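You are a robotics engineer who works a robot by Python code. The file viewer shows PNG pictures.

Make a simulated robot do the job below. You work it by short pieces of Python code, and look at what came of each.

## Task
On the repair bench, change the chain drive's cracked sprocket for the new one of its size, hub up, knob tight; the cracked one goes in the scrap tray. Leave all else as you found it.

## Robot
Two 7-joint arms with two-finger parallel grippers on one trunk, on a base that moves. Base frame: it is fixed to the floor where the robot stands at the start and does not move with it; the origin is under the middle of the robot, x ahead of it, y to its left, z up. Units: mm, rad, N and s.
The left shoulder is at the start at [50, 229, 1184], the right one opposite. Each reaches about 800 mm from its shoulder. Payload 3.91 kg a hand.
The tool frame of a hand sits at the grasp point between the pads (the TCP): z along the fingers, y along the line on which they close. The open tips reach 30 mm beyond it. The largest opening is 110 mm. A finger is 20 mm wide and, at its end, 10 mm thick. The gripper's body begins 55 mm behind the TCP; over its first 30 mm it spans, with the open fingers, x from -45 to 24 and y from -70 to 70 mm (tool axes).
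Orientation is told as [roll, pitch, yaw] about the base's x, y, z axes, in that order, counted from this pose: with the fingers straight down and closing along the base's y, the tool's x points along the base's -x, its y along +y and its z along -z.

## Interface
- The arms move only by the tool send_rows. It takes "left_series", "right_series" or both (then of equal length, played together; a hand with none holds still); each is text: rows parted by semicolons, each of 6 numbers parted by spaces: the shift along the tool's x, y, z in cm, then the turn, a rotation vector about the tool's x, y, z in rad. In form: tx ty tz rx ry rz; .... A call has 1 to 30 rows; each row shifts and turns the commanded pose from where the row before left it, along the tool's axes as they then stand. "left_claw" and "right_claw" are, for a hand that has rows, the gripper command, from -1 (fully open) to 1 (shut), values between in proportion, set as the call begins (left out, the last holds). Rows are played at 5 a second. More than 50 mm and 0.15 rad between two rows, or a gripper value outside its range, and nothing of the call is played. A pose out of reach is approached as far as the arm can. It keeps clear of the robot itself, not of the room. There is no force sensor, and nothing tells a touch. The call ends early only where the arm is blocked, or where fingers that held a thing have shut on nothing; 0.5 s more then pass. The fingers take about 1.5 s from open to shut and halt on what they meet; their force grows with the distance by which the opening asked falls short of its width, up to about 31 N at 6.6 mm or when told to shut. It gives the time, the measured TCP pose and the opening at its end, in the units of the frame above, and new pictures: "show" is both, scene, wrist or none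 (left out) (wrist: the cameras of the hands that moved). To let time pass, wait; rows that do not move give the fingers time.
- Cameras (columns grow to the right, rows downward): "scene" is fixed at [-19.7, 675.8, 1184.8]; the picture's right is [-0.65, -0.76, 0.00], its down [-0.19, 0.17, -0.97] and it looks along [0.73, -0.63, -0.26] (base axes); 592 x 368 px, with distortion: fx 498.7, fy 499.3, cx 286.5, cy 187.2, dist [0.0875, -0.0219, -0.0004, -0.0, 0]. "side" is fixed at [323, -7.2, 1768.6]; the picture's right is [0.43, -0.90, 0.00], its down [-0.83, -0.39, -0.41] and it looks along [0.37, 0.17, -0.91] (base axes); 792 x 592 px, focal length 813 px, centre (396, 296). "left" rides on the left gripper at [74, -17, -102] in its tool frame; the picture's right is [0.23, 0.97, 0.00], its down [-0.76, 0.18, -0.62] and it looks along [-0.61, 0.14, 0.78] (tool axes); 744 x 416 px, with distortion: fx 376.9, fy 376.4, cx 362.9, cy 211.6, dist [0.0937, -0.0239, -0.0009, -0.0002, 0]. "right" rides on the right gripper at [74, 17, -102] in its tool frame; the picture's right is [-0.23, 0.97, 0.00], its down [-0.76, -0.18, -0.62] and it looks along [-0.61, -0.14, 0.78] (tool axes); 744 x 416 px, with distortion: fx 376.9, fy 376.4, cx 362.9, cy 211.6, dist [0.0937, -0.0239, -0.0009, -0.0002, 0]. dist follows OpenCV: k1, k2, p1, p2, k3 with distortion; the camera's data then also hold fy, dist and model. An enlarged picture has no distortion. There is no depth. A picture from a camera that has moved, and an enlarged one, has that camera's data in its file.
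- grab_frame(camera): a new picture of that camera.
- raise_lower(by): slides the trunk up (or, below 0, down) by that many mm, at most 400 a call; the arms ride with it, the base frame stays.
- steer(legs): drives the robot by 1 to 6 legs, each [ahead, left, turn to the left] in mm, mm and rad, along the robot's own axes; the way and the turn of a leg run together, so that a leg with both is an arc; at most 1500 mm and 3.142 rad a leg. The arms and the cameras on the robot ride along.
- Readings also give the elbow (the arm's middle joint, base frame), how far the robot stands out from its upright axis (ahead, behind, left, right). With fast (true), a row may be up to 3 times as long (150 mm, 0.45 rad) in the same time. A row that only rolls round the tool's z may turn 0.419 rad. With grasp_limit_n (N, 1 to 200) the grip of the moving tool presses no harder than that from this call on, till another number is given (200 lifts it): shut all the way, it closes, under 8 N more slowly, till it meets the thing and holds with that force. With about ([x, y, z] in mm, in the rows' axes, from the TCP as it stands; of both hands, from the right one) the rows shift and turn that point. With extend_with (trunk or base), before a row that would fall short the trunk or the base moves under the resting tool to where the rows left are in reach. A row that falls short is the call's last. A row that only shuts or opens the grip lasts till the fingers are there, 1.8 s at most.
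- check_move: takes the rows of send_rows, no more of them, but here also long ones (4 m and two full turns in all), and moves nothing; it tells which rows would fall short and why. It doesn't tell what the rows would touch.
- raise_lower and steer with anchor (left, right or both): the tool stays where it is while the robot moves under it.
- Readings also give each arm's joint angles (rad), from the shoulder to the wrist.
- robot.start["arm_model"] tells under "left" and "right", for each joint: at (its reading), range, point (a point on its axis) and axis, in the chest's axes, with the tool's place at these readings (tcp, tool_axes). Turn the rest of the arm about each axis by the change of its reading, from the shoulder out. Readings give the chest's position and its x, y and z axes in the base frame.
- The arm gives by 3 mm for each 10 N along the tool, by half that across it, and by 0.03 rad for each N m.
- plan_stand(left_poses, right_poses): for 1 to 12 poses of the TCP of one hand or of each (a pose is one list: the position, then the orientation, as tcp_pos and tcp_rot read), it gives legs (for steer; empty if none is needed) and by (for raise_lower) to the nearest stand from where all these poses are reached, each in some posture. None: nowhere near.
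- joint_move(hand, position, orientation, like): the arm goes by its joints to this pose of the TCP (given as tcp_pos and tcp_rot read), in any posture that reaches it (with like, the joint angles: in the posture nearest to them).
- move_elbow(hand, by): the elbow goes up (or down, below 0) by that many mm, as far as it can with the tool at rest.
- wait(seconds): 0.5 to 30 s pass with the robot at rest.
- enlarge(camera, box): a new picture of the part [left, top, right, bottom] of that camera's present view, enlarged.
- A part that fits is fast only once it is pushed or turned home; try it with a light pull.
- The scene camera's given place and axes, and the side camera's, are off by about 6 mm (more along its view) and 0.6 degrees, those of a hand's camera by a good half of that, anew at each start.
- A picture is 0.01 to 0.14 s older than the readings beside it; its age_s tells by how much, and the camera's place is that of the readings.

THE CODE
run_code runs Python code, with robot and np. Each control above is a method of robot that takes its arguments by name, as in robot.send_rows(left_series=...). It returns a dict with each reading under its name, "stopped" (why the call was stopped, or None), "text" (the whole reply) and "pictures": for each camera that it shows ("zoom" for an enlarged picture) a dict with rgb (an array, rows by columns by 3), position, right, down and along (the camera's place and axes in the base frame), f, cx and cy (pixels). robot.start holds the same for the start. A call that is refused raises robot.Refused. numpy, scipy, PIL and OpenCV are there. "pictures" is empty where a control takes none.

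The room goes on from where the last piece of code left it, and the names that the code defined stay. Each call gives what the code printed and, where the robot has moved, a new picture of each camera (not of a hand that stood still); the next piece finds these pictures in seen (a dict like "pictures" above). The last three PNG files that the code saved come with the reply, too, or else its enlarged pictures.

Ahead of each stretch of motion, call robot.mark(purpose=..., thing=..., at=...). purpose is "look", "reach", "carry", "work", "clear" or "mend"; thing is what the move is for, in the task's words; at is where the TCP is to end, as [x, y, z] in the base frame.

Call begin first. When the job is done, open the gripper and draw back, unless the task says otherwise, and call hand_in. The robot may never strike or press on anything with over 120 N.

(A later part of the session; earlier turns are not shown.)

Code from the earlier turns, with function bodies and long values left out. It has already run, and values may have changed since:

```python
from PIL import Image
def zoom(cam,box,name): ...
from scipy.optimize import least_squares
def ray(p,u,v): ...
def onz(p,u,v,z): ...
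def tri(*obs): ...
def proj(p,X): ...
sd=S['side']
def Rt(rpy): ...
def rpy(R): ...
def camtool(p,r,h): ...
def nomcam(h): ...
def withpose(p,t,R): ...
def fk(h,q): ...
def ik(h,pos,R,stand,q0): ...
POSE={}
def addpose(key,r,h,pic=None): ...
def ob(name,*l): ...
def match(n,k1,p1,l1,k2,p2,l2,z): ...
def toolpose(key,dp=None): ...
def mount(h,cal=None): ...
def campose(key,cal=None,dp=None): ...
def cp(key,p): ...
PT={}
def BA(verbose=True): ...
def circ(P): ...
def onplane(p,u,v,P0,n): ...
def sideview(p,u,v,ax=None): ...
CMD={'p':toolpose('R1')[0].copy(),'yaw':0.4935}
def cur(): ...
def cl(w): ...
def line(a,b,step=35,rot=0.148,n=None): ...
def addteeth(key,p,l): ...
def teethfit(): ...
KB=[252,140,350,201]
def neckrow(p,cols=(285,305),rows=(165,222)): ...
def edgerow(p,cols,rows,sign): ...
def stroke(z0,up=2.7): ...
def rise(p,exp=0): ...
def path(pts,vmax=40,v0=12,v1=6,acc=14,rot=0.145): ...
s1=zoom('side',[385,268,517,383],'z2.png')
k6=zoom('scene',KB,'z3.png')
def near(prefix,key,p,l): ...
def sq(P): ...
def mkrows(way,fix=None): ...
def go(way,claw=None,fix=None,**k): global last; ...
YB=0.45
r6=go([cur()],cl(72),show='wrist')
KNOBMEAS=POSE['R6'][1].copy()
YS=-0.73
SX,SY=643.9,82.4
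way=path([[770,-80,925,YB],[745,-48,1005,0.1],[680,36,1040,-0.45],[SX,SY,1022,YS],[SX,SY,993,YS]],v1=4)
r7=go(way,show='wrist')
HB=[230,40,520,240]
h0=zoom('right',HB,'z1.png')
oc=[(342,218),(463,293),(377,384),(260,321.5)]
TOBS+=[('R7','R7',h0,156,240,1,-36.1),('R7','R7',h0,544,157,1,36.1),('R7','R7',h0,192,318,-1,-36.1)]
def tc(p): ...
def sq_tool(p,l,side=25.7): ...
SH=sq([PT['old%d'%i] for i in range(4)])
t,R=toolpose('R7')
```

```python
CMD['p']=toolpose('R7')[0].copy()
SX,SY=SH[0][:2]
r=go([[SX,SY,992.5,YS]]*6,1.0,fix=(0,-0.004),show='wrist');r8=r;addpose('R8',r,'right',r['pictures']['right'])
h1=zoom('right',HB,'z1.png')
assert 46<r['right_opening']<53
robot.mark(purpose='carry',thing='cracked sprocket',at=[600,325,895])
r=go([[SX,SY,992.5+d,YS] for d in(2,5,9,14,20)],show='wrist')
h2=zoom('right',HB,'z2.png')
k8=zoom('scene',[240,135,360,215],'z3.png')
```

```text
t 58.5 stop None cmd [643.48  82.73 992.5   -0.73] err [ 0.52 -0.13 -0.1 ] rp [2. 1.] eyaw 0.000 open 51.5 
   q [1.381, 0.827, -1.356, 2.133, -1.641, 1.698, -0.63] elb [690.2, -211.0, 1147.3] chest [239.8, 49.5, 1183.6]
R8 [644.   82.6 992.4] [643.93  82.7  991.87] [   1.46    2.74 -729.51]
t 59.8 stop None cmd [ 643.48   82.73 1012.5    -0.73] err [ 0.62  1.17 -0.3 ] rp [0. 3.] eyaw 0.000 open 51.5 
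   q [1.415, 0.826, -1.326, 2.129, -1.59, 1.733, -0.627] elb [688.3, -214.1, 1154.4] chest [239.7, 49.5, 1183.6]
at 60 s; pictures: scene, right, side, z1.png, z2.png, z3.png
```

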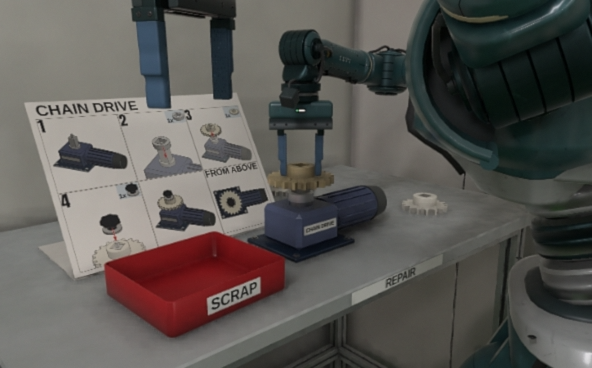

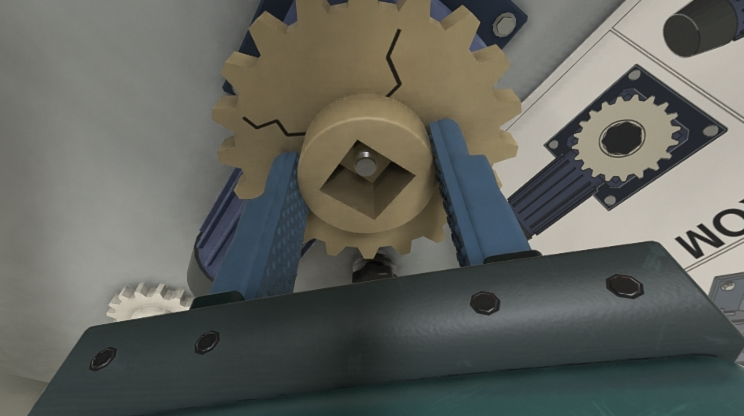

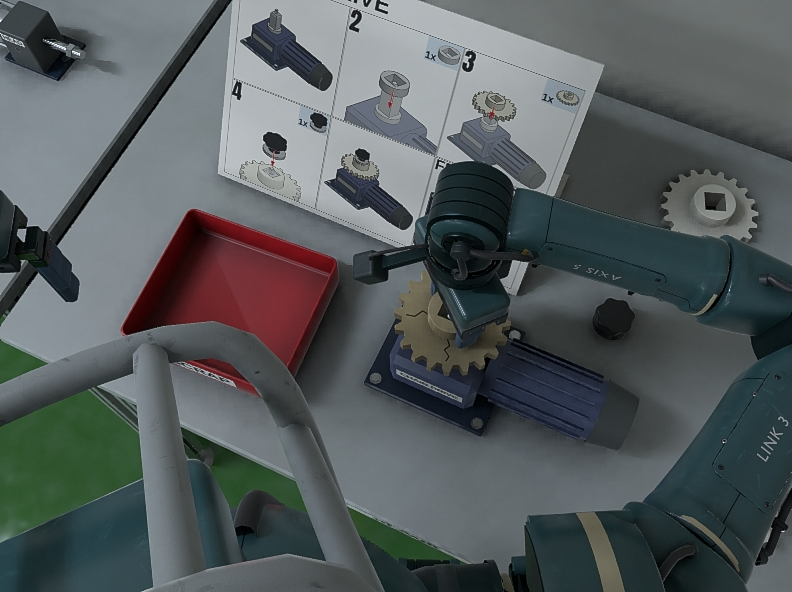

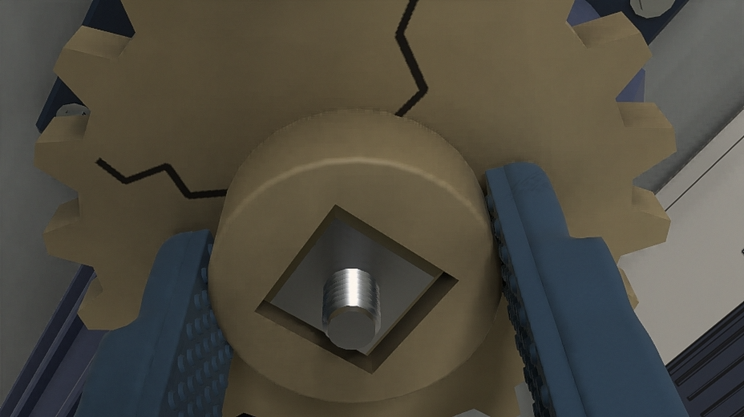

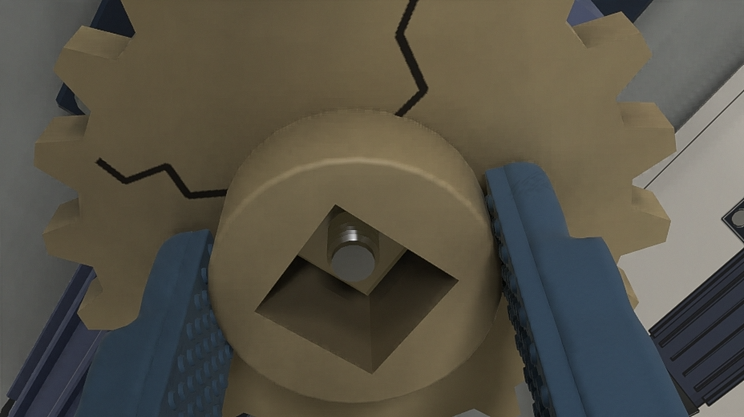

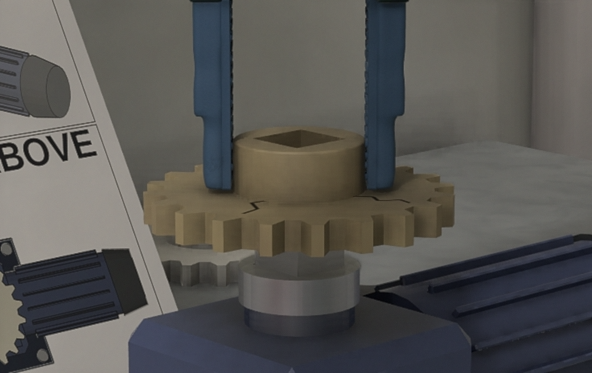

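```python
r9=r;addpose('R9',r,'right',r['pictures']['right'])
ocg=[(335,204),(459.5,280),(372,373),(254,311)]
print('old in hand',sq_tool(h1,ocg,SH[2]))
TR=np.array([onz(cp('side',sd),u,v,894) for u,v in[(122,330),(277,393),(338,260),(190,208)]]);print(TR,TR.mean(0))
TX,TY=TR.mean(0)[0],TR.mean(0)[1]-5
way=path([[SX,SY,1030,YS],[SX,SY,1048,YS],[634,130,1058,YS+.1],[608,265,1030,-0.3],[TX,TY,985,-0.2],[TX,TY,950,-0.2]],v0=6,acc=8,vmax=35)
print(np.array(way))
r=go(way,show='wrist')
```

```text
R9 [ 644.1   83.9 1012.2] [ 644.26   81.78 1012.02] [   0.11    3.83 -729.42]
old in hand (array([ 0.22, -0.07, 12.6 ]), np.float64(-42.36), np.float64(25.76))
[[501.4  429.5  894.  ]
 [511.33 231.77 894.  ]
 [687.36 245.32 894.  ]
 [673.52 442.68 894.  ]] [593.4  337.32 894.  ]
[[ 643.48   82.73 1022.44   -0.73]
 [ 643.48   82.73 1040.32   -0.73]
 [ 640.32   98.39 1054.94   -0.7 ]
 [ 633.84  130.79 1058.     -0.63]
 [ 627.27  164.91 1055.55   -0.54]
 [ 620.92  198.61 1049.42   -0.46]
 [ 614.61  231.76 1040.73   -0.37]
 [ 608.14  264.34 1030.23   -0.3 ]
 [ 601.88  293.74 1018.85   -0.25]
 [ 596.73  317.3  1005.95   -0.22]
 [ 593.54  331.67  989.28   -0.2 ]
 [ 593.4   332.32  971.47   -0.2 ]
 [ 593.4   332.32  958.36   -0.2 ]
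 [ 593.4   332.32  950.     -0.2 ]]
t 63.0 stop None cmd [593.4  332.32 950.    -0.2 ] err [ 2.1  -0.22 -0.9 ] rp [-2.  2.] eyaw -0.002 open 51.5 
   q [1.461, -0.007, -1.559, 1.323, -1.679, 1.557, -1.114] elb [654.6, 36.8, 1147.3] chest [238.9, 48.7, 1180.3]
at 63 s; pictures: scene, right, side
```

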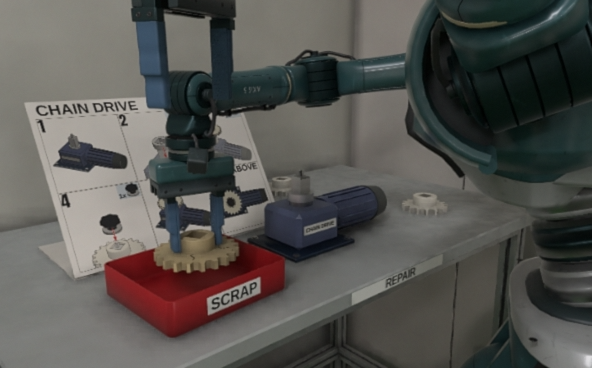

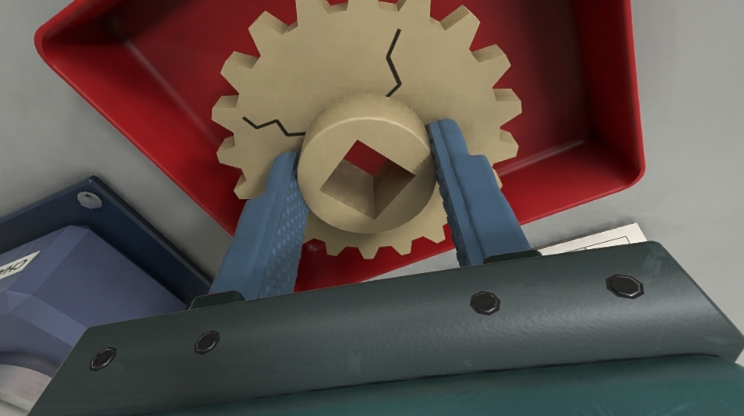

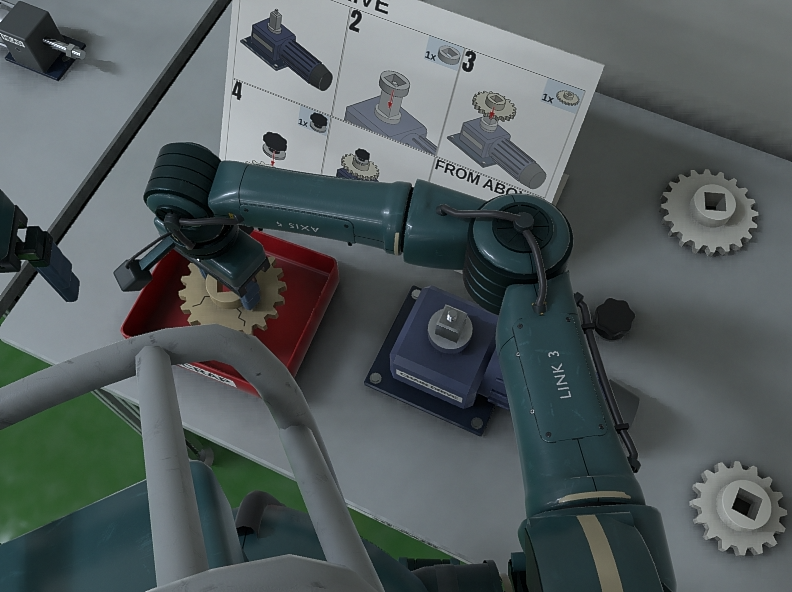

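```python
def rebase(r):
    t=np.array(r['right_tcp_pos'],float)
    if 'right' in r['pictures']:
        t=(t+r['pictures']['right']['position']-Rt(r['right_tcp_rot'])@nomcam('right')[0])/2
    CMD['p']=t
rebase(r)
r=go(path([[*CMD['p'][:2],896.5,-0.2]],v1=2,acc=8))
i0=robot.enlarge(camera='right',box=HB)['pictures']['zoom']
robot.mark(purpose='clear',thing='cracked sprocket',at=[*CMD['p'][:2],950])
r=go([cur()],cl(72),show='wrist')
i1=zoom('right',HB,'z1.png')
s2=zoom('side',[385,278,517,377],'z2.png')
k9=zoom('scene',[252,150,350,211],'z3.png')
```

```text
t 64.4 stop None cmd [594.87 332.47 896.5   -0.2 ] err [-0.77 -1.47  1.3 ] rp [2. 4.] eyaw 0.000 open 51.5 
   q [1.379, -0.016, -1.621, 1.286, -1.742, 1.471, -1.129] elb [645.1, 36.8, 1117.9] chest [238.6, 48.6, 1180.4]
t 65.2 stop None cmd [594.87 332.47 896.5   -0.2 ] err [-0.27 -0.87 -0.6 ] rp [2. 4.] eyaw 0.000 open 72.2 
   q [1.377, -0.016, -1.621, 1.285, -1.742, 1.47, -1.129] elb [647.9, 40.4, 1119.7] chest [238.7, 48.7, 1180.3]
at 65 s; pictures: scene, right, side, z1.png, z2.png, z3.png
```

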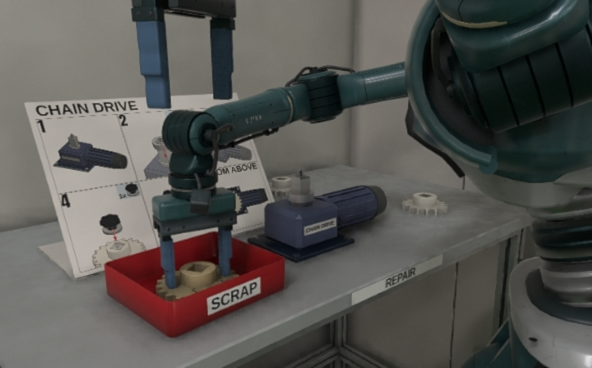

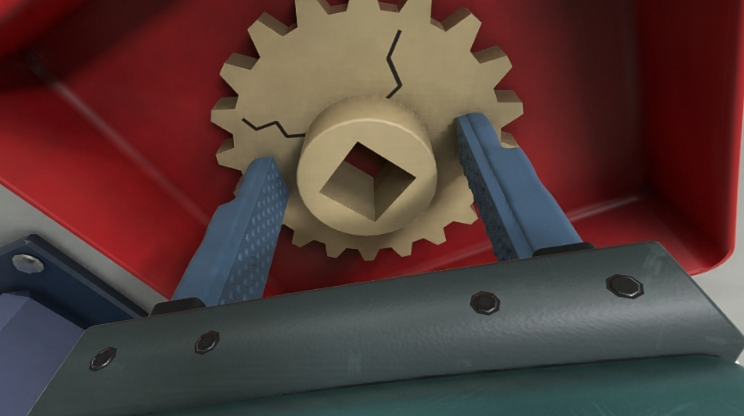

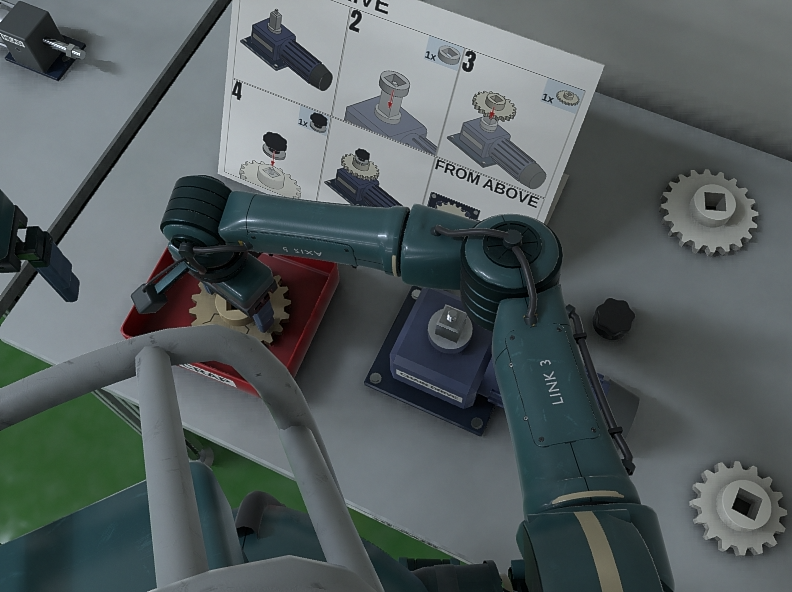

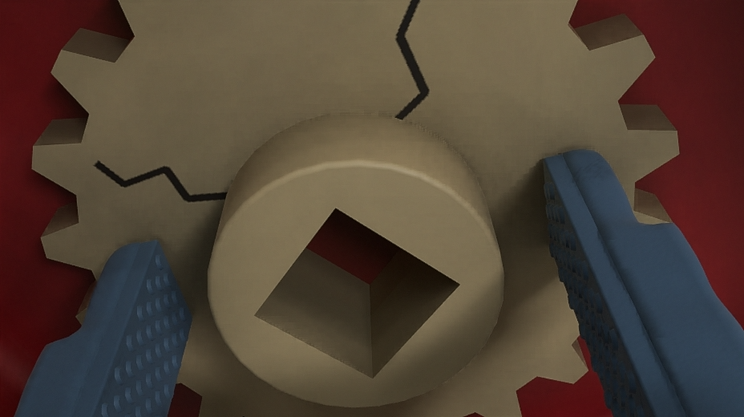

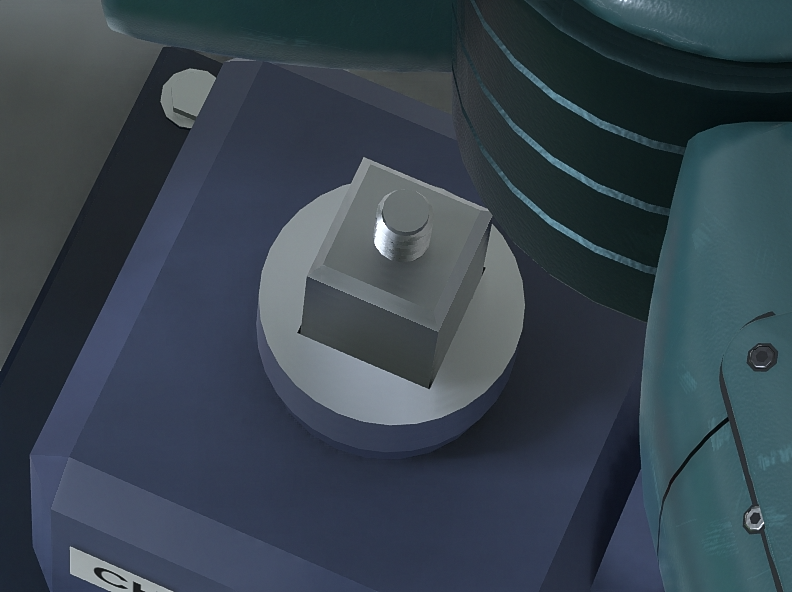

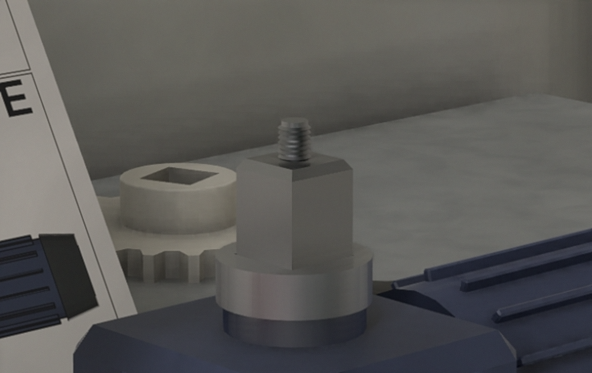

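```python
print([sideview(cp('scene',k9),*a) for a in [(236,167),(352,169),(243,158),(345,159),(216,257),(373,257),(294,119)]])
print(sq([onz(cp('side',s2),u,v,974.3) for u,v in [(364,157),(493,210),(441,331),(308,277)]]))
NW=sq([PT['new%d'%i] for i in range(4)]);NX,NY,NZ=NW[0]
YN=YS+np.radians(NW[1]-SH[1]);print(NW,YN)
rebase(r)
way=path([[*CMD['p'][:2],935,-0.2],[615,240,1025,-0.22],[670,70,1055,-0.28],[770,-90,1040,-0.33],[920,-138,985,YN],[NX,NY,935,YN]],vmax=45)
print(np.array(way));print(robot.check_move(right_series=mkrows(way+[[NX,NY,893,YN]]))['text'])
robot.mark(purpose='reach',thing='new sprocket',at=[NX,NY,NZ+12.6])
r10=go(way,show='wrist');addpose('R10',r10,'right',r10['pictures']['right'])
j0=zoom('right',[230,0,520,200],'z1.png')
```

```text
[array([-17.87, 974.53]), array([ 17.25, 973.91]), array([-15.74, 977.33]), array([ 15.11, 977.02]), array([-24.1 , 946.28]), array([ 23.79, 946.33]), array([ -0.31, 989.41])]
(array([643.66,  82.71, 974.3 ]), np.float64(1.29), np.float64(24.9))
(array([ 966.1 , -140.63,  880.93]), np.float64(19.96), np.float64(25.64)) -0.3854720056563193
[[ 594.39  332.21  913.81   -0.2 ]
 [ 594.67  330.85  945.07   -0.2 ]
 [ 599.34  308.58  980.33   -0.2 ]
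 [ 606.65  275.16 1007.27   -0.21]
 [ 615.78  236.97 1026.03   -0.22]
 [ 626.71  196.41 1037.79   -0.23]
 [ 638.91  155.45 1046.54   -0.25]
 [ 652.61  114.46 1052.45   -0.26]
 [ 668.35   73.86 1054.98   -0.28]
 [ 685.88   33.92 1054.21   -0.29]
 [ 704.81   -5.32 1051.88   -0.3 ]
 [ 726.57  -42.95 1048.27   -0.31]
 [ 753.56  -76.75 1043.19   -0.32]
 [ 789.1  -100.55 1035.78   -0.34]
 [ 828.12 -116.6  1024.79   -0.36]
 [ 867.65 -128.53 1010.75   -0.37]
 [ 904.45 -136.15  993.97   -0.38]
 [ 932.17 -138.97  975.61   -0.39]
 [ 949.55 -140.14  956.91   -0.39]
 [ 960.33 -140.56  942.92   -0.39]
 [ 966.1  -140.63  935.     -0.39]]
every row is in reach
t 69.8 stop None cmd [ 966.1  -140.63  935.     -0.39] err [-0.3  -1.67  0.7 ] rp [-4.  1.] eyaw 0.000 open 72.2 
   q [1.398, 0.909, -1.421, 0.805, -1.658, 1.51, -2.368] elb [680.8, -237.5, 1149.1] chest [238.8, 48.7, 1180.0]
R10 [ 965.8 -142.3  935.7] [ 963.77 -141.11  935.45] [  -3.86    1.54 -385.85]
at 70 s; pictures: scene, right, side, z1.png
```

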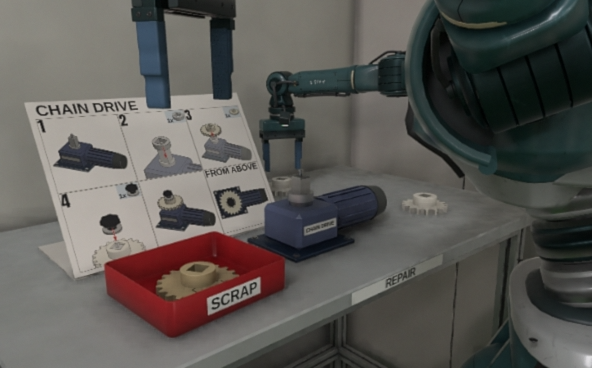

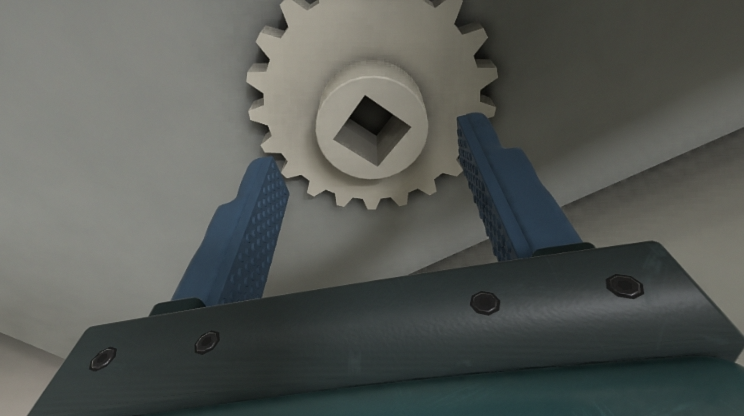

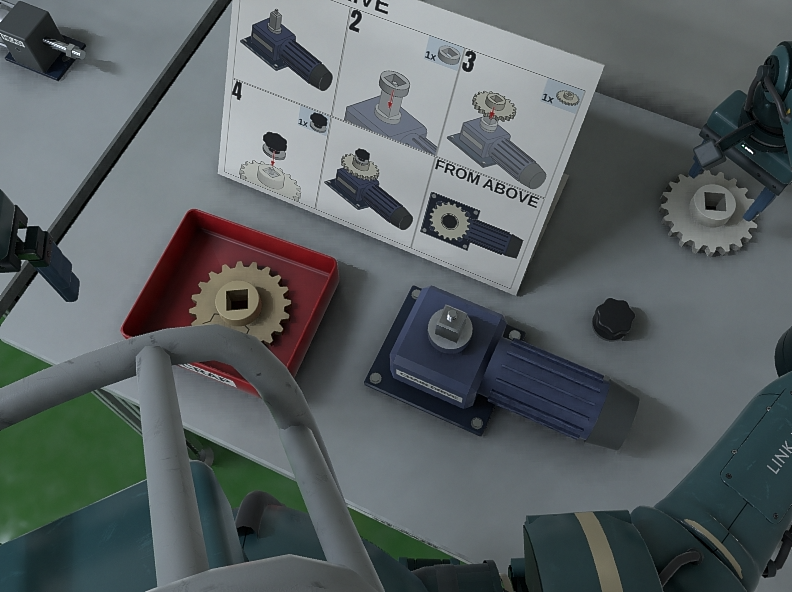

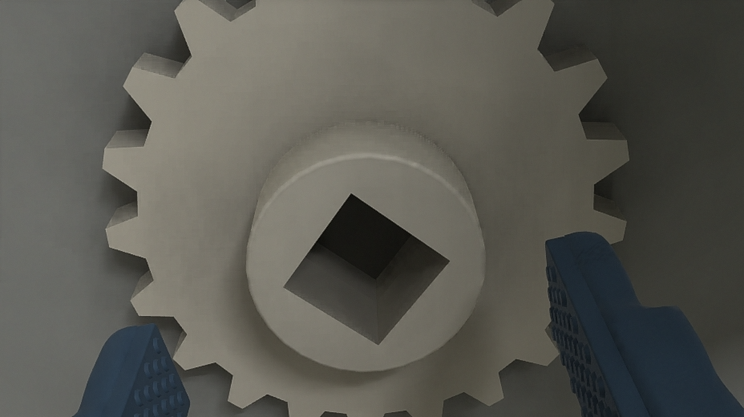

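```python
nc=[(351,193),(450,260.5),(378.5,345),(283,287)]
near('new','R10',j0,nc);BA(False)
NW=sq([PT['new%d'%i] for i in range(4)]);NX,NY,NZ=NW[0];SH=sq([PT['old%d'%i] for i in range(4)])
t,R=toolpose('R10');print(NW,SH,sq_tool(j0,nc,25.76),R.T@(NW[0]-t))
s3=robot.enlarge(camera='side',box=[385,278,517,377])['pictures']['zoom']
s_knob=robot.enlarge(camera='side',box=[550,270,682,369])['pictures']['zoom']
CMD['p']=t.copy()
assert np.linalg.norm(NW[0][:2]-t[:2])<6
r=go(path([[NX,NY,915,YN],[NX,NY,NZ+12.8,YN]],v1=4))
r11=go([cur()],1.0,show='wrist');addpose('R11',r11,'right',r11['pictures']['right'])
j1=zoom('right',HB,'z1.png');Image.fromarray(s3['rgb'][130:430,250:550]).resize((900,900),Image.BICUBIC).save('z2.png')
```

```text
new3 R10 3.9;   new0 R10 4.5;   new1 R10 4.1;   new2 R10 3.8;
cost 40.05749736344633 g [ 9.77 29.95  0.42]
side [ 1.18 -0.73  5.67] [-1.51 -5.36 -0.27] +- [1.41 1.55 1.32] [1.84 1.62 1.25]
scene [-4.79 -2.16  0.4 ] [ 4.07 -3.35  5.89] +- [3.67 3.86 3.1 ] [4.28 4.08 2.67]
left [-2.77 -3.27  5.77] [2.86 0.17 2.2 ] +- [0.37 0.43 0.6 ] [2.16 1.97 1.77]
right [-0.84 -2.32 -3.3 ] [-4.59 -2.67 -1.88] +- [0.24 0.37 0.58] [1.56 1.22 1.17]
  big c23 R2 465 189 [-2.49 -0.04]
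  big R0 R0 238 235 [-0.05 -2.36]
(array([ 966.85, -140.71,  880.7 ]), np.float64(19.92), np.float64(25.77)) (array([643.53,  82.74, 979.43]), np.float64(0.24), np.float64(25.78)) (array([-1.76,  2.03, 54.65]), np.float64(-41.93), np.float64(25.76)) [-1.81  2.   54.78]
t 70.9 stop None cmd [ 966.85 -140.71  893.5    -0.39] err [1.55 0.81 1.1 ] rp [-2. -1.] eyaw 0.000 open 72.2 
   q [1.325, 0.855, -1.422, 0.714, -1.649, 1.428, -2.407] elb [684.8, -223.0, 1134.4] chest [238.8, 48.7, 1180.0]
t 71.9 stop None cmd [ 966.85 -140.71  893.5    -0.39] err [1.45 0.61 1.2 ] rp [-4. -1.] eyaw 0.000 open 51.5 
   q [1.325, 0.855, -1.422, 0.714, -1.649, 1.428, -2.407] elb [684.8, -223.0, 1134.4] chest [238.7, 48.7, 1180.0]
R11 [ 968.3 -140.1  894.7] [ 968.71 -140.11  893.34] [  -3.77    0.33 -385.24]
at 72 s; pictures: scene, right, side, z1.png, z2.png
```

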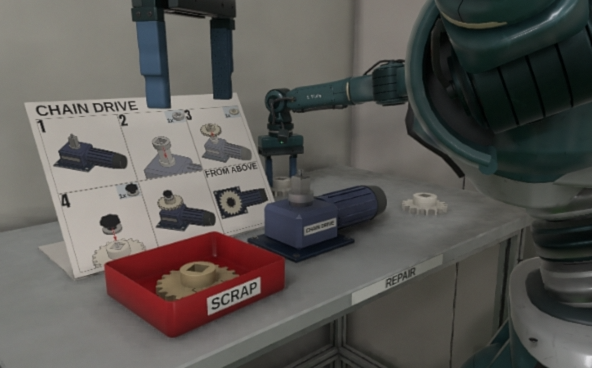

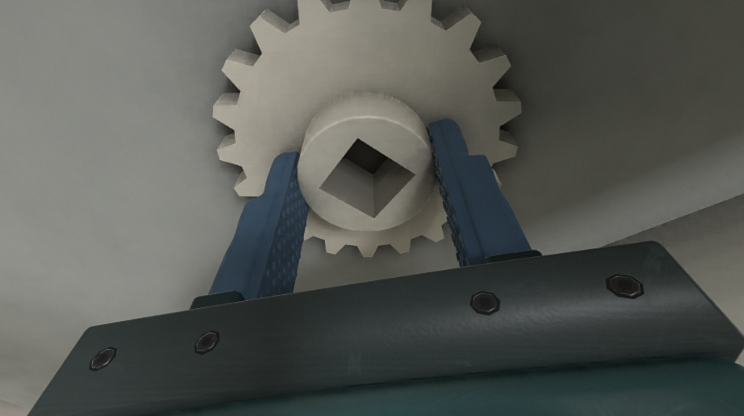

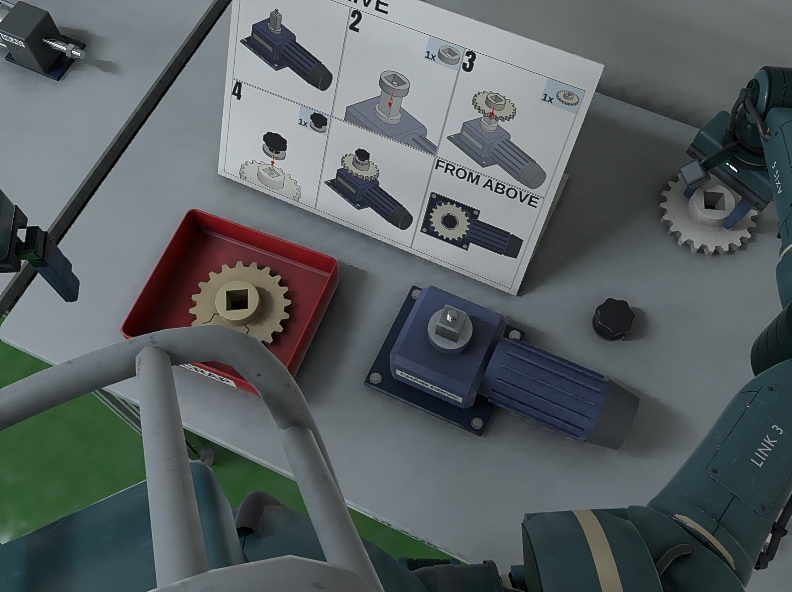

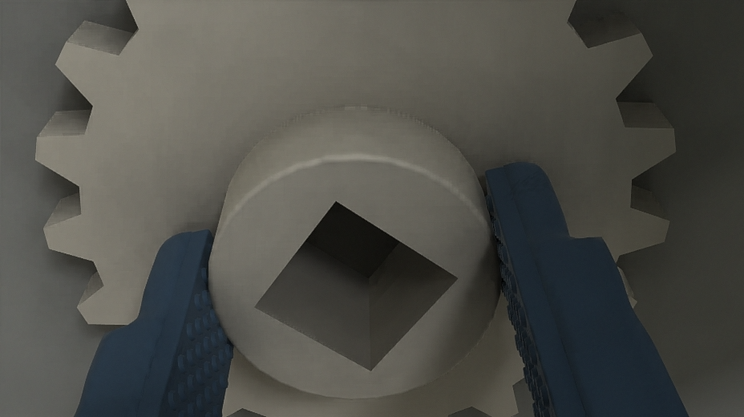

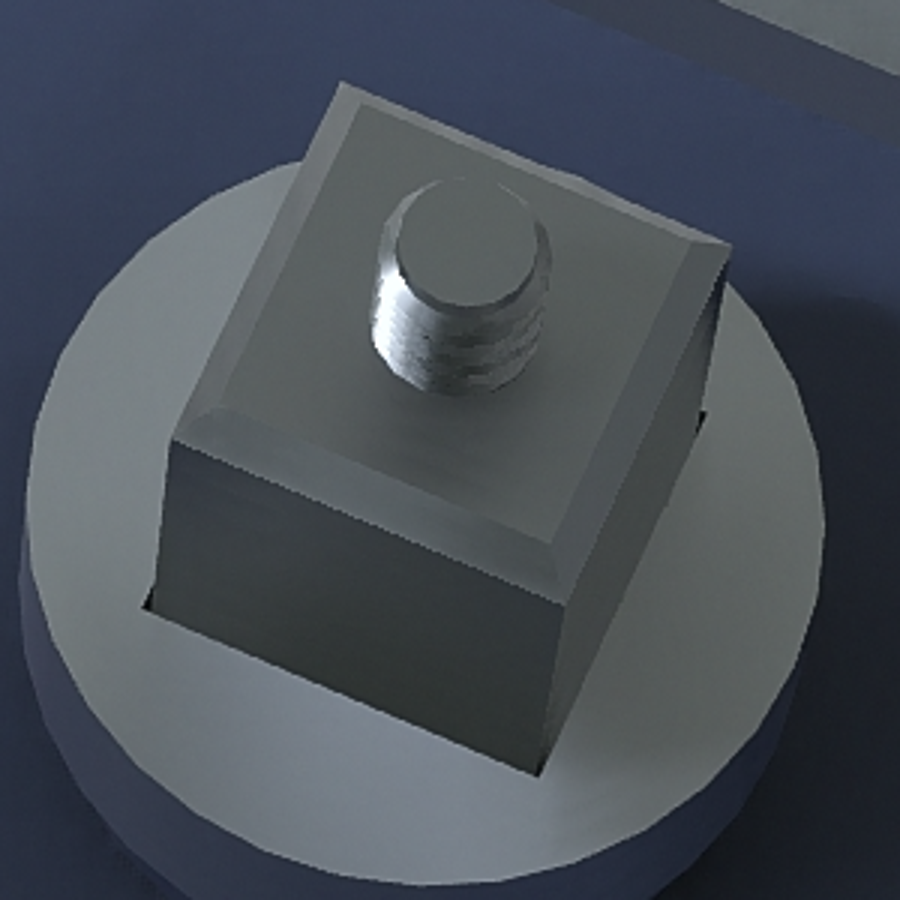

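```python
SQ=sq([onz(cp('side',s3),250+(u-1)/3,130+(v-1)/3,974.3) for u,v in [(342,81),(732,246),(567,605),(171,440)]]);print('shaft',SQ)
print('old hole by side',sq([onz(cp('side',s1),u,v,979.4) for u,v in [(369,175),(485,224),(436,330),(317,280)]]))
IH=sq_tool(j1,[(336,201),(458.5,278),(371,371),(254,307)],25.77);print('new in hand',IH,'old',sq_tool(h1,ocg,25.77),sq_tool(h0,oc,25.77))
YI=np.radians(SQ[1]+IH[1]);print(YI)
off=Rt([0,0,YI])@IH[0];IX,IY=PT['stud'][:2]-off[:2];print(IX,IY)
rebase(r11)
robot.mark(purpose='carry',thing='new sprocket',at=[IX,IY,992.5])
way=path([[*CMD['p'][:2],915,YN],[905,-136,990,YN-.03],[775,-85,1050,-0.55],[680,35,1062,YI+.03],[IX,IY,1050,YI],[IX,IY,1039,YI]],v0=8,vmax=38,v1=3)
print(np.array(way))
r12=go(way,fix=(-0.002,0),show='wrist');addpose('R12',r12,'right',r12['pictures']['right'])
j2=zoom('right',HB,'z1.png')
k10=zoom('scene',KB,'z2.png')
s4=zoom('side',[385,268,517,367],'z3.png')
```

```text
shaft (array([643.61,  82.84, 974.3 ]), np.float64(0.58), np.float64(24.98))
old hole by side (array([643.57,  82.77, 979.4 ]), np.float64(0.3), np.float64(25.73))
new in hand (array([ 0.45, -0.06, 13.12]), np.float64(-41.78), np.float64(25.77)) old (array([ 0.27, -0.06, 12.52]), np.float64(-42.38), np.float64(25.77)) (array([-2.4 ,  0.31, 12.43]), np.float64(-41.98), np.float64(25.77))
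-0.7190756518216638
643.8159403962701 82.62163373881626
[[ 968.57 -140.13  907.87   -0.39]
 [ 963.77 -139.9   933.33   -0.39]
 [ 941.74 -138.7   960.8    -0.4 ]
 [ 914.   -136.8   983.41   -0.41]
 [ 884.71 -132.54 1003.57   -0.43]
 [ 854.44 -123.58 1020.52   -0.46]
 [ 823.85 -111.3  1034.61   -0.49]
 [ 793.34  -96.03 1045.54   -0.53]
 [ 763.97  -76.65 1052.01   -0.56]
 [ 739.74  -50.63 1056.28   -0.6 ]
 [ 718.91  -21.62 1059.37   -0.64]
 [ 699.08    8.19 1061.34   -0.67]
 [ 678.59   36.83 1061.98   -0.69]
 [ 661.02   59.87 1059.86   -0.71]
 [ 648.28   76.7  1055.53   -0.72]
 [ 643.82   82.62 1045.63   -0.72]
 [ 643.82   82.62 1039.     -0.72]]
t 75.7 stop None cmd [ 643.82   82.62 1039.     -0.72] err [-0.02  0.08 -0.9 ] rp [-1.  7.] eyaw -0.002 open 51.5 
   q [1.555, 0.826, -1.381, 2.121, -1.482, 1.724, -0.625] elb [691.7, -210.5, 1182.3] chest [237.2, 48.0, 1180.0]
R12 [ 643.8   82.7 1038.1] [ 642.7    83.06 1038.89] [  -1.23    7.23 -721.34]
at 76 s; pictures: scene, right, side, z1.png, z2.png, z3.png
```

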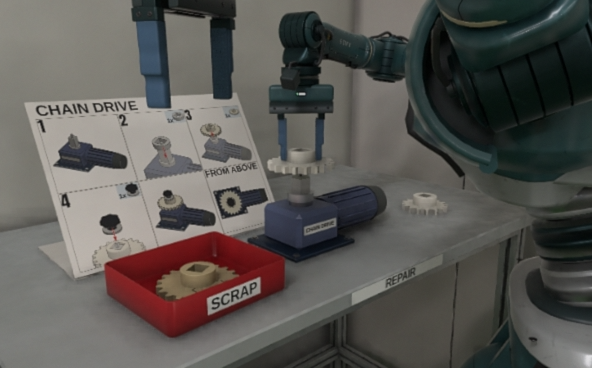

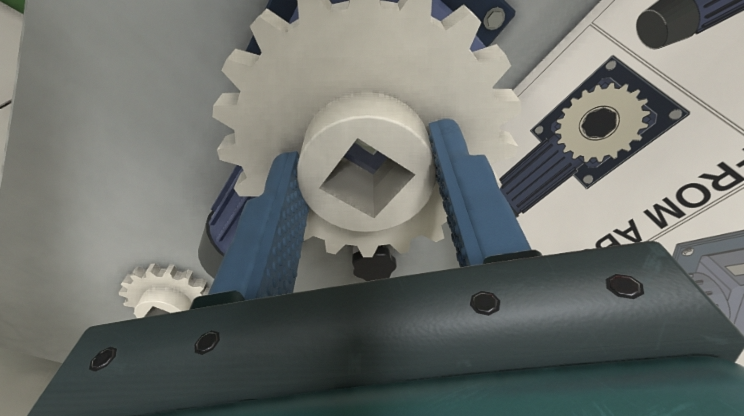

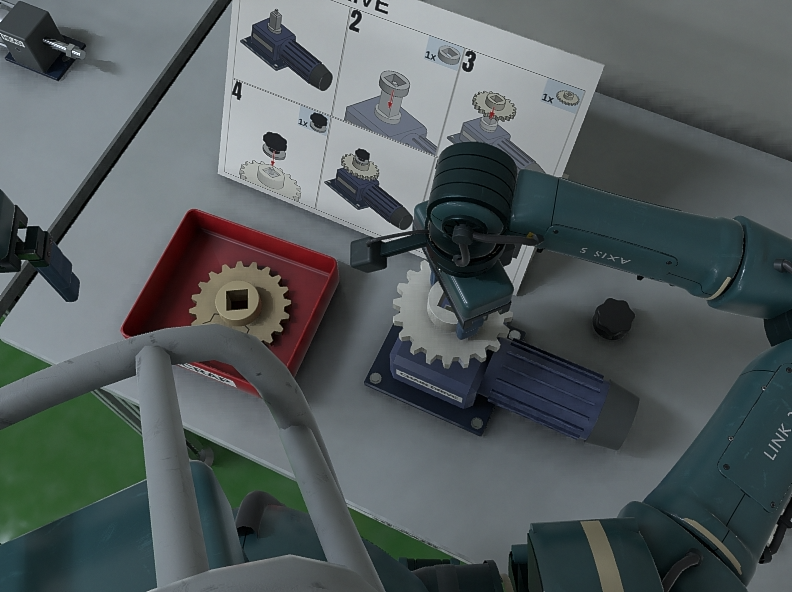

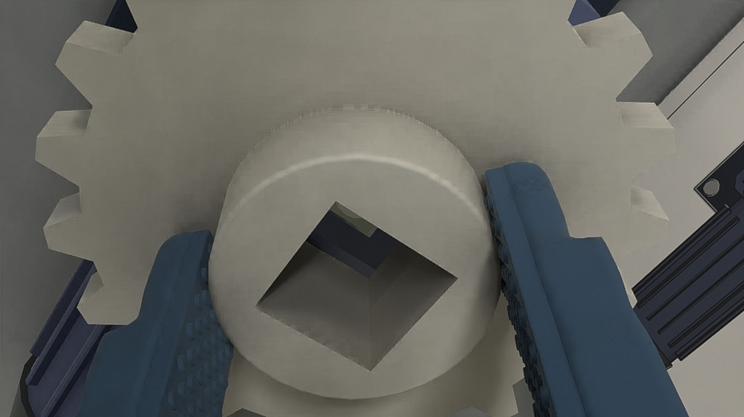

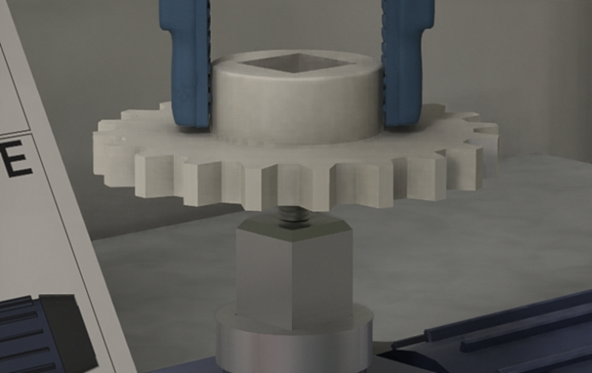

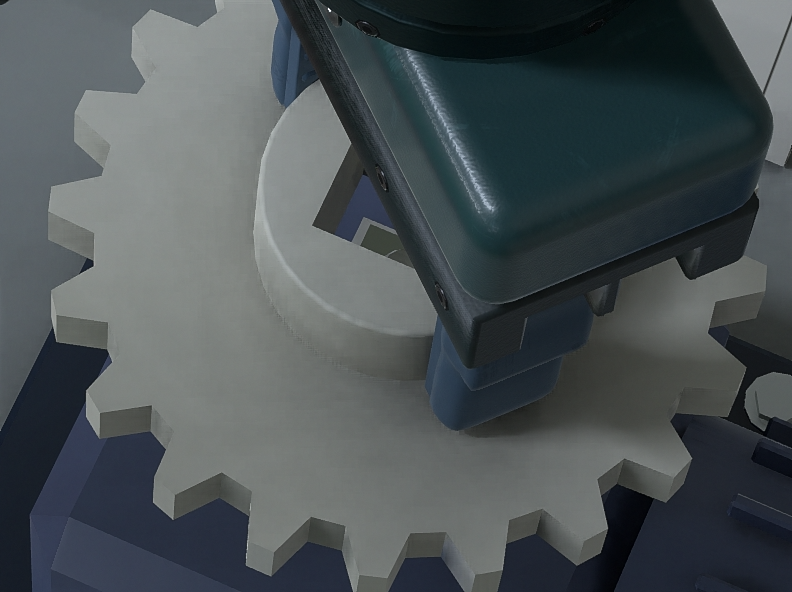

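```python
Pn=tri((cp('side',s4),312.5,226),(cp('scene',k10),294,72));print(Pn,PT['old3'])
print([sideview(cp('scene',k10),*a,ax=PT['stud'][:2]) for a in [(237,63),(356,64),(93,150),(499,140),(236,232),(352,232)]])
zz=Pn[0][2]-20
tt=[(143,17),(80,99),(49,199),(54,302),(94,400),(164,485),(260,544),(373,576),(488,573),(595,537),(683,470),(741,379),(766,277)]
P=np.array([onz(cp('side',s4),u,v,zz) for u,v in tt]);c=circ(P);print(c,PT['stud'])
print(np.degrees(np.arctan2(P[:,1]-c[0][1],P[:,0]-c[0][0])+np.pi/20)%18-9)
t,R=toolpose('R12');print(t+R@IH[0],t+R@(IH[0]+[0,0,32]))
```

```text
(array([ 629.41,   95.77, 1025.88]), [0.1, 0.1]) [630.54  95.62 979.48]
[array([ -17.28, 1025.15]), array([  18.23, 1024.79]), array([-60.8 , 998.64]), array([  61.21, 1001.62]), array([-17.8 , 973.23]), array([ 17.32, 973.24])]
(array([642.47,  83.09]), np.float64(60.99367987846795), np.float64(0.19532544682297565)) [643.43  82.87 989.32]
[ 0.33  0.26  0.56  0.43  0.32  0.32  0.15  0.41  0.24  0.01 -0.02  0.18  0.37]
[ 642.79   83.18 1025.38] [642.59  83.31 993.38]
at 76 s; pictures: none, as the robot has not moved
```

```python
IX+=0.9;IY-=0.2;YI+=0.003
r=go([[IX,IY,z,YI] for z in(1033,1028,1024,1021,1018,1015)],fix=(-0.001,0.004),show='wrist')
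j3=zoom('right',HB,'z1.png')
k11=zoom('scene',KB,'z2.png')
```

```text
t 77.2 stop None cmd [ 644.72   82.42 1015.     -0.72] err [-0.22  0.58  0.4 ] rp [-1. -2.] eyaw -0.004 open 51.5 
   q [1.511, 0.829, -1.412, 2.129, -1.545, 1.691, -0.628] elb [689.7, -212.6, 1166.0] chest [237.2, 48.0, 1180.0]
at 77 s; pictures: scene, right, side, z1.png, z2.png
```

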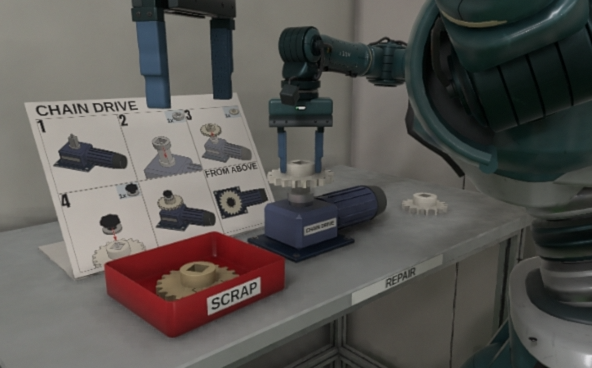

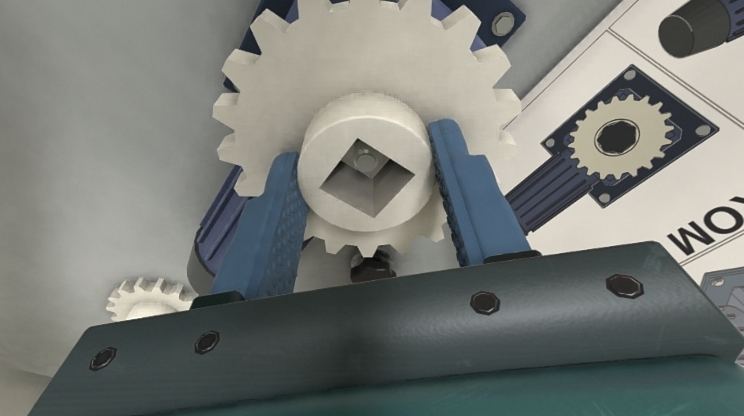

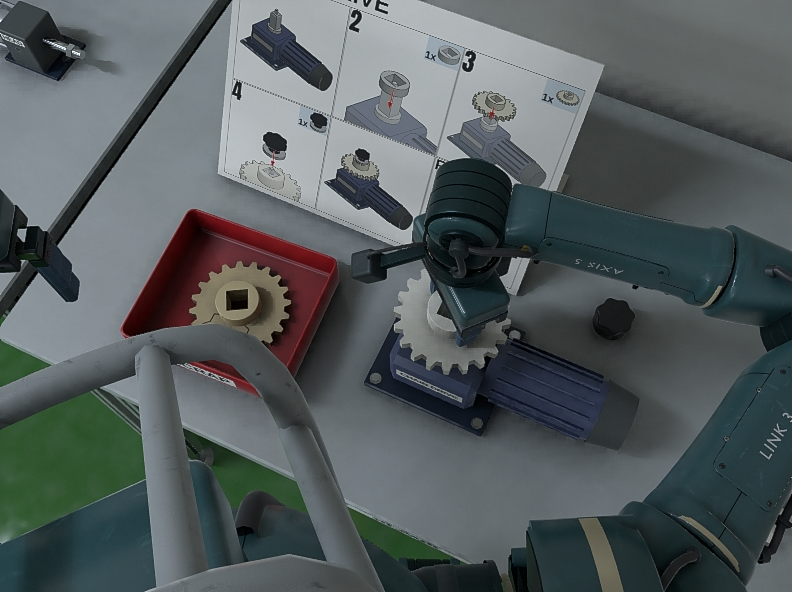

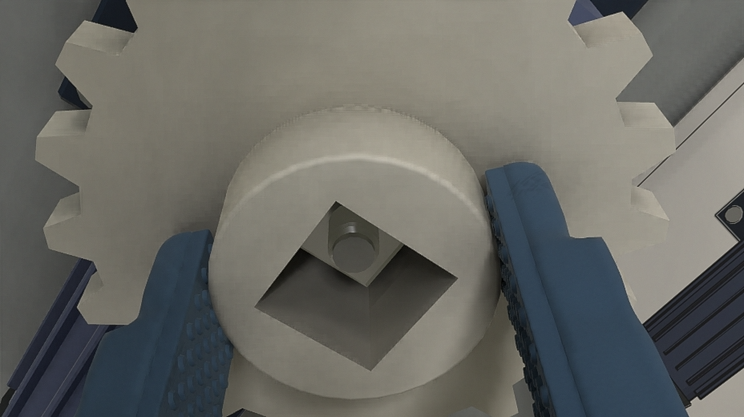

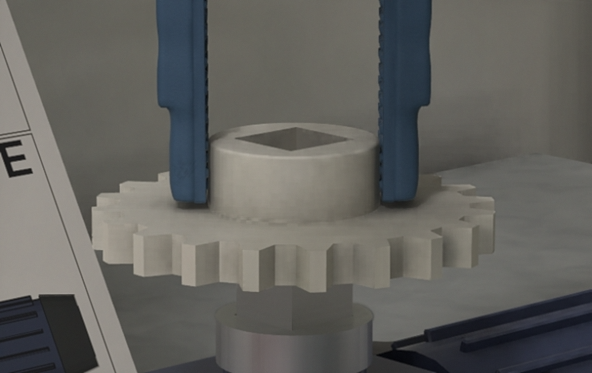

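```python
robot.mark(purpose='work',thing='new sprocket',at=[IX,IY,992.5])
r=go([[IX-0.2,IY-0.2,z,YI] for z in(1010,1004,999,995,992.5,990.5)],show='wrist')
j4=zoom('right',HB,'z1.png')
k12=zoom('scene',KB,'z2.png')
Image.fromarray(np.hstack([k6['rgb'][:,:296],k12['rgb'][:,296:]])).save('z3.png')
```

```text
t 78.6 stop None cmd [644.52  82.22 990.5   -0.72] err [-0.12  0.98  2.1 ] rp [-1. -2.] eyaw -0.004 open 51.5 
   q [1.464, 0.834, -1.44, 2.131, -1.604, 1.655, -0.634] elb [687.8, -213.4, 1160.2] chest [236.9, 48.0, 1180.2]
at 79 s; pictures: scene, right, side, z1.png, z2.png, z3.png
```

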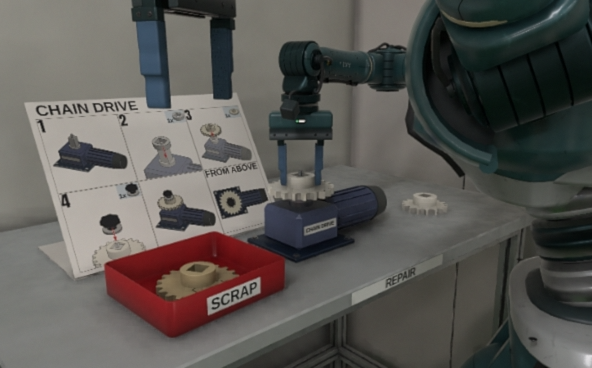

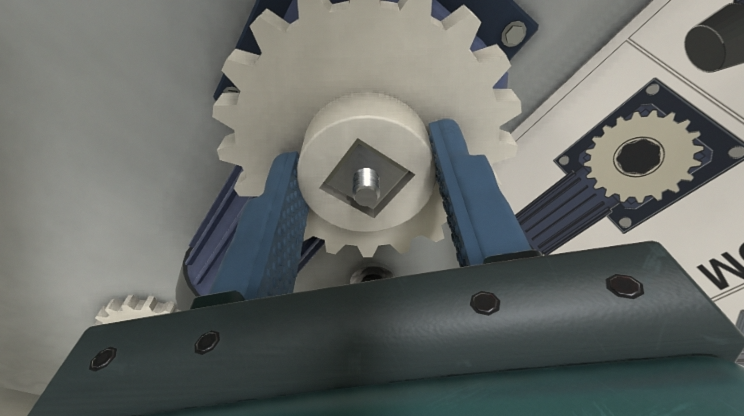

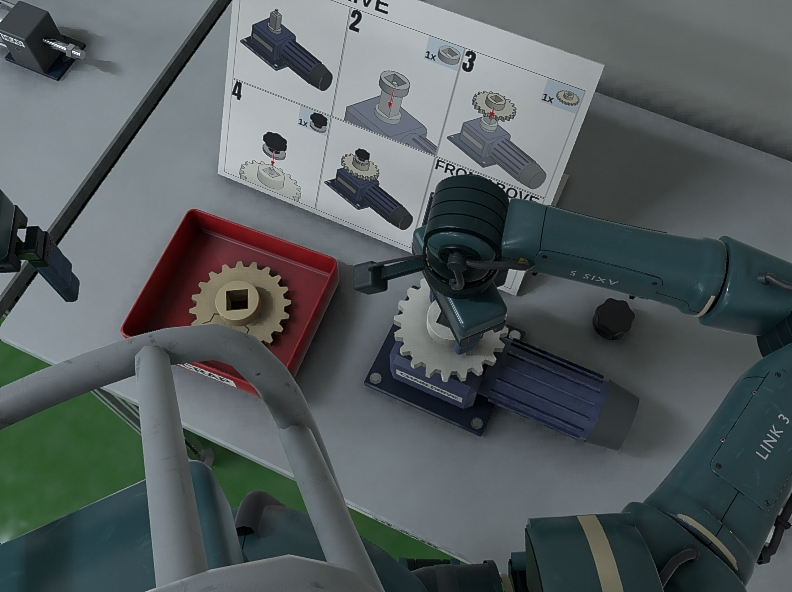

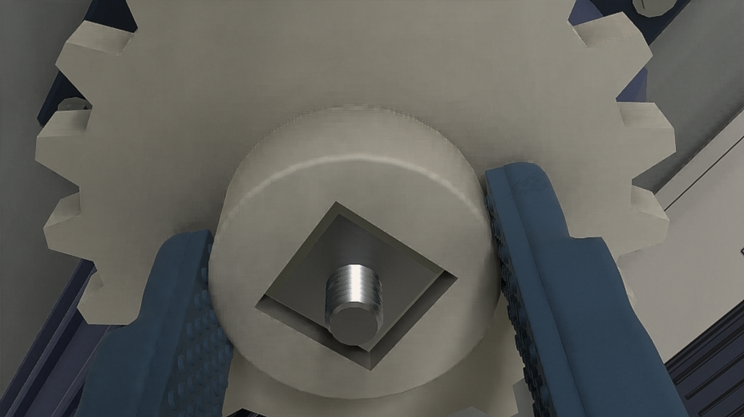

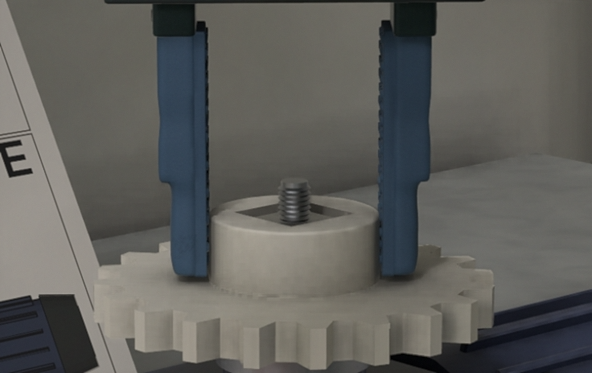

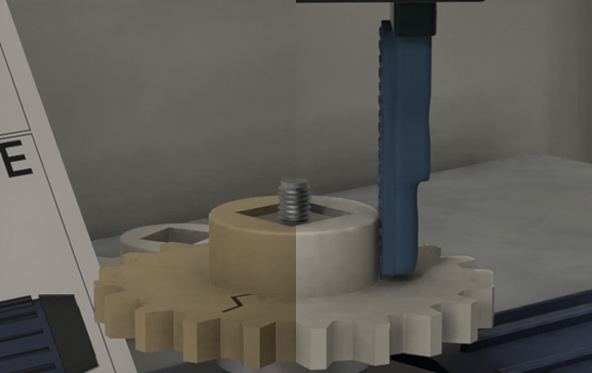

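```python
robot.mark(purpose='clear',thing='new sprocket',at=[IX,IY,1030])
r=go([[IX-0.2,IY-0.2,992.8,YI]],cl(68),show='wrist')
rebase(r)
robot.mark(purpose='reach',thing='knob',at=list(KNOBMEAS))
way=path([[*CMD['p'][:2],1024,YI],[680,36,1040,-0.45],[745,-48,1005,0.1],[*KNOBMEAS[:2],930,YB],[*KNOBMEAS[:2],889.5,YB]],v1=4)
r13=go(way,show='wrist');addpose('R13',r13,'right',r13['pictures']['right'])
g2=zoom('right',[230,60,550,290],'z1.png')
s5=zoom('side',[385,268,517,383],'z2.png')
k13=robot.enlarge(camera='scene',box=KB)['pictures']['zoom']
```

```text
t 79.4 stop None cmd [644.52  82.22 992.8   -0.72] err [-0.02  0.98 -0.7 ] rp [-1. -2.] eyaw -0.004 open 68.4 
   q [1.464, 0.834, -1.442, 2.133, -1.604, 1.655, -0.634] elb [687.8, -213.4, 1160.2] chest [237.1, 48.0, 1180.0]
t 82.4 stop None cmd [768.82 -78.32 889.5    0.45] err [ 1.18 -0.38 -1.  ] rp [1. 1.] eyaw -0.004 open 68.4 
   q [1.255, 1.269, -1.524, 1.871, -1.737, 1.356, -2.475] elb [621.8, -334.5, 1147.6] chest [237.2, 48.0, 1179.6]
R13 [770.  -78.7 888.5] [767.83 -79.48 888.53] [  1.83   1.91 446.75]
at 82 s; pictures: scene, right, side, z1.png, z2.png
```

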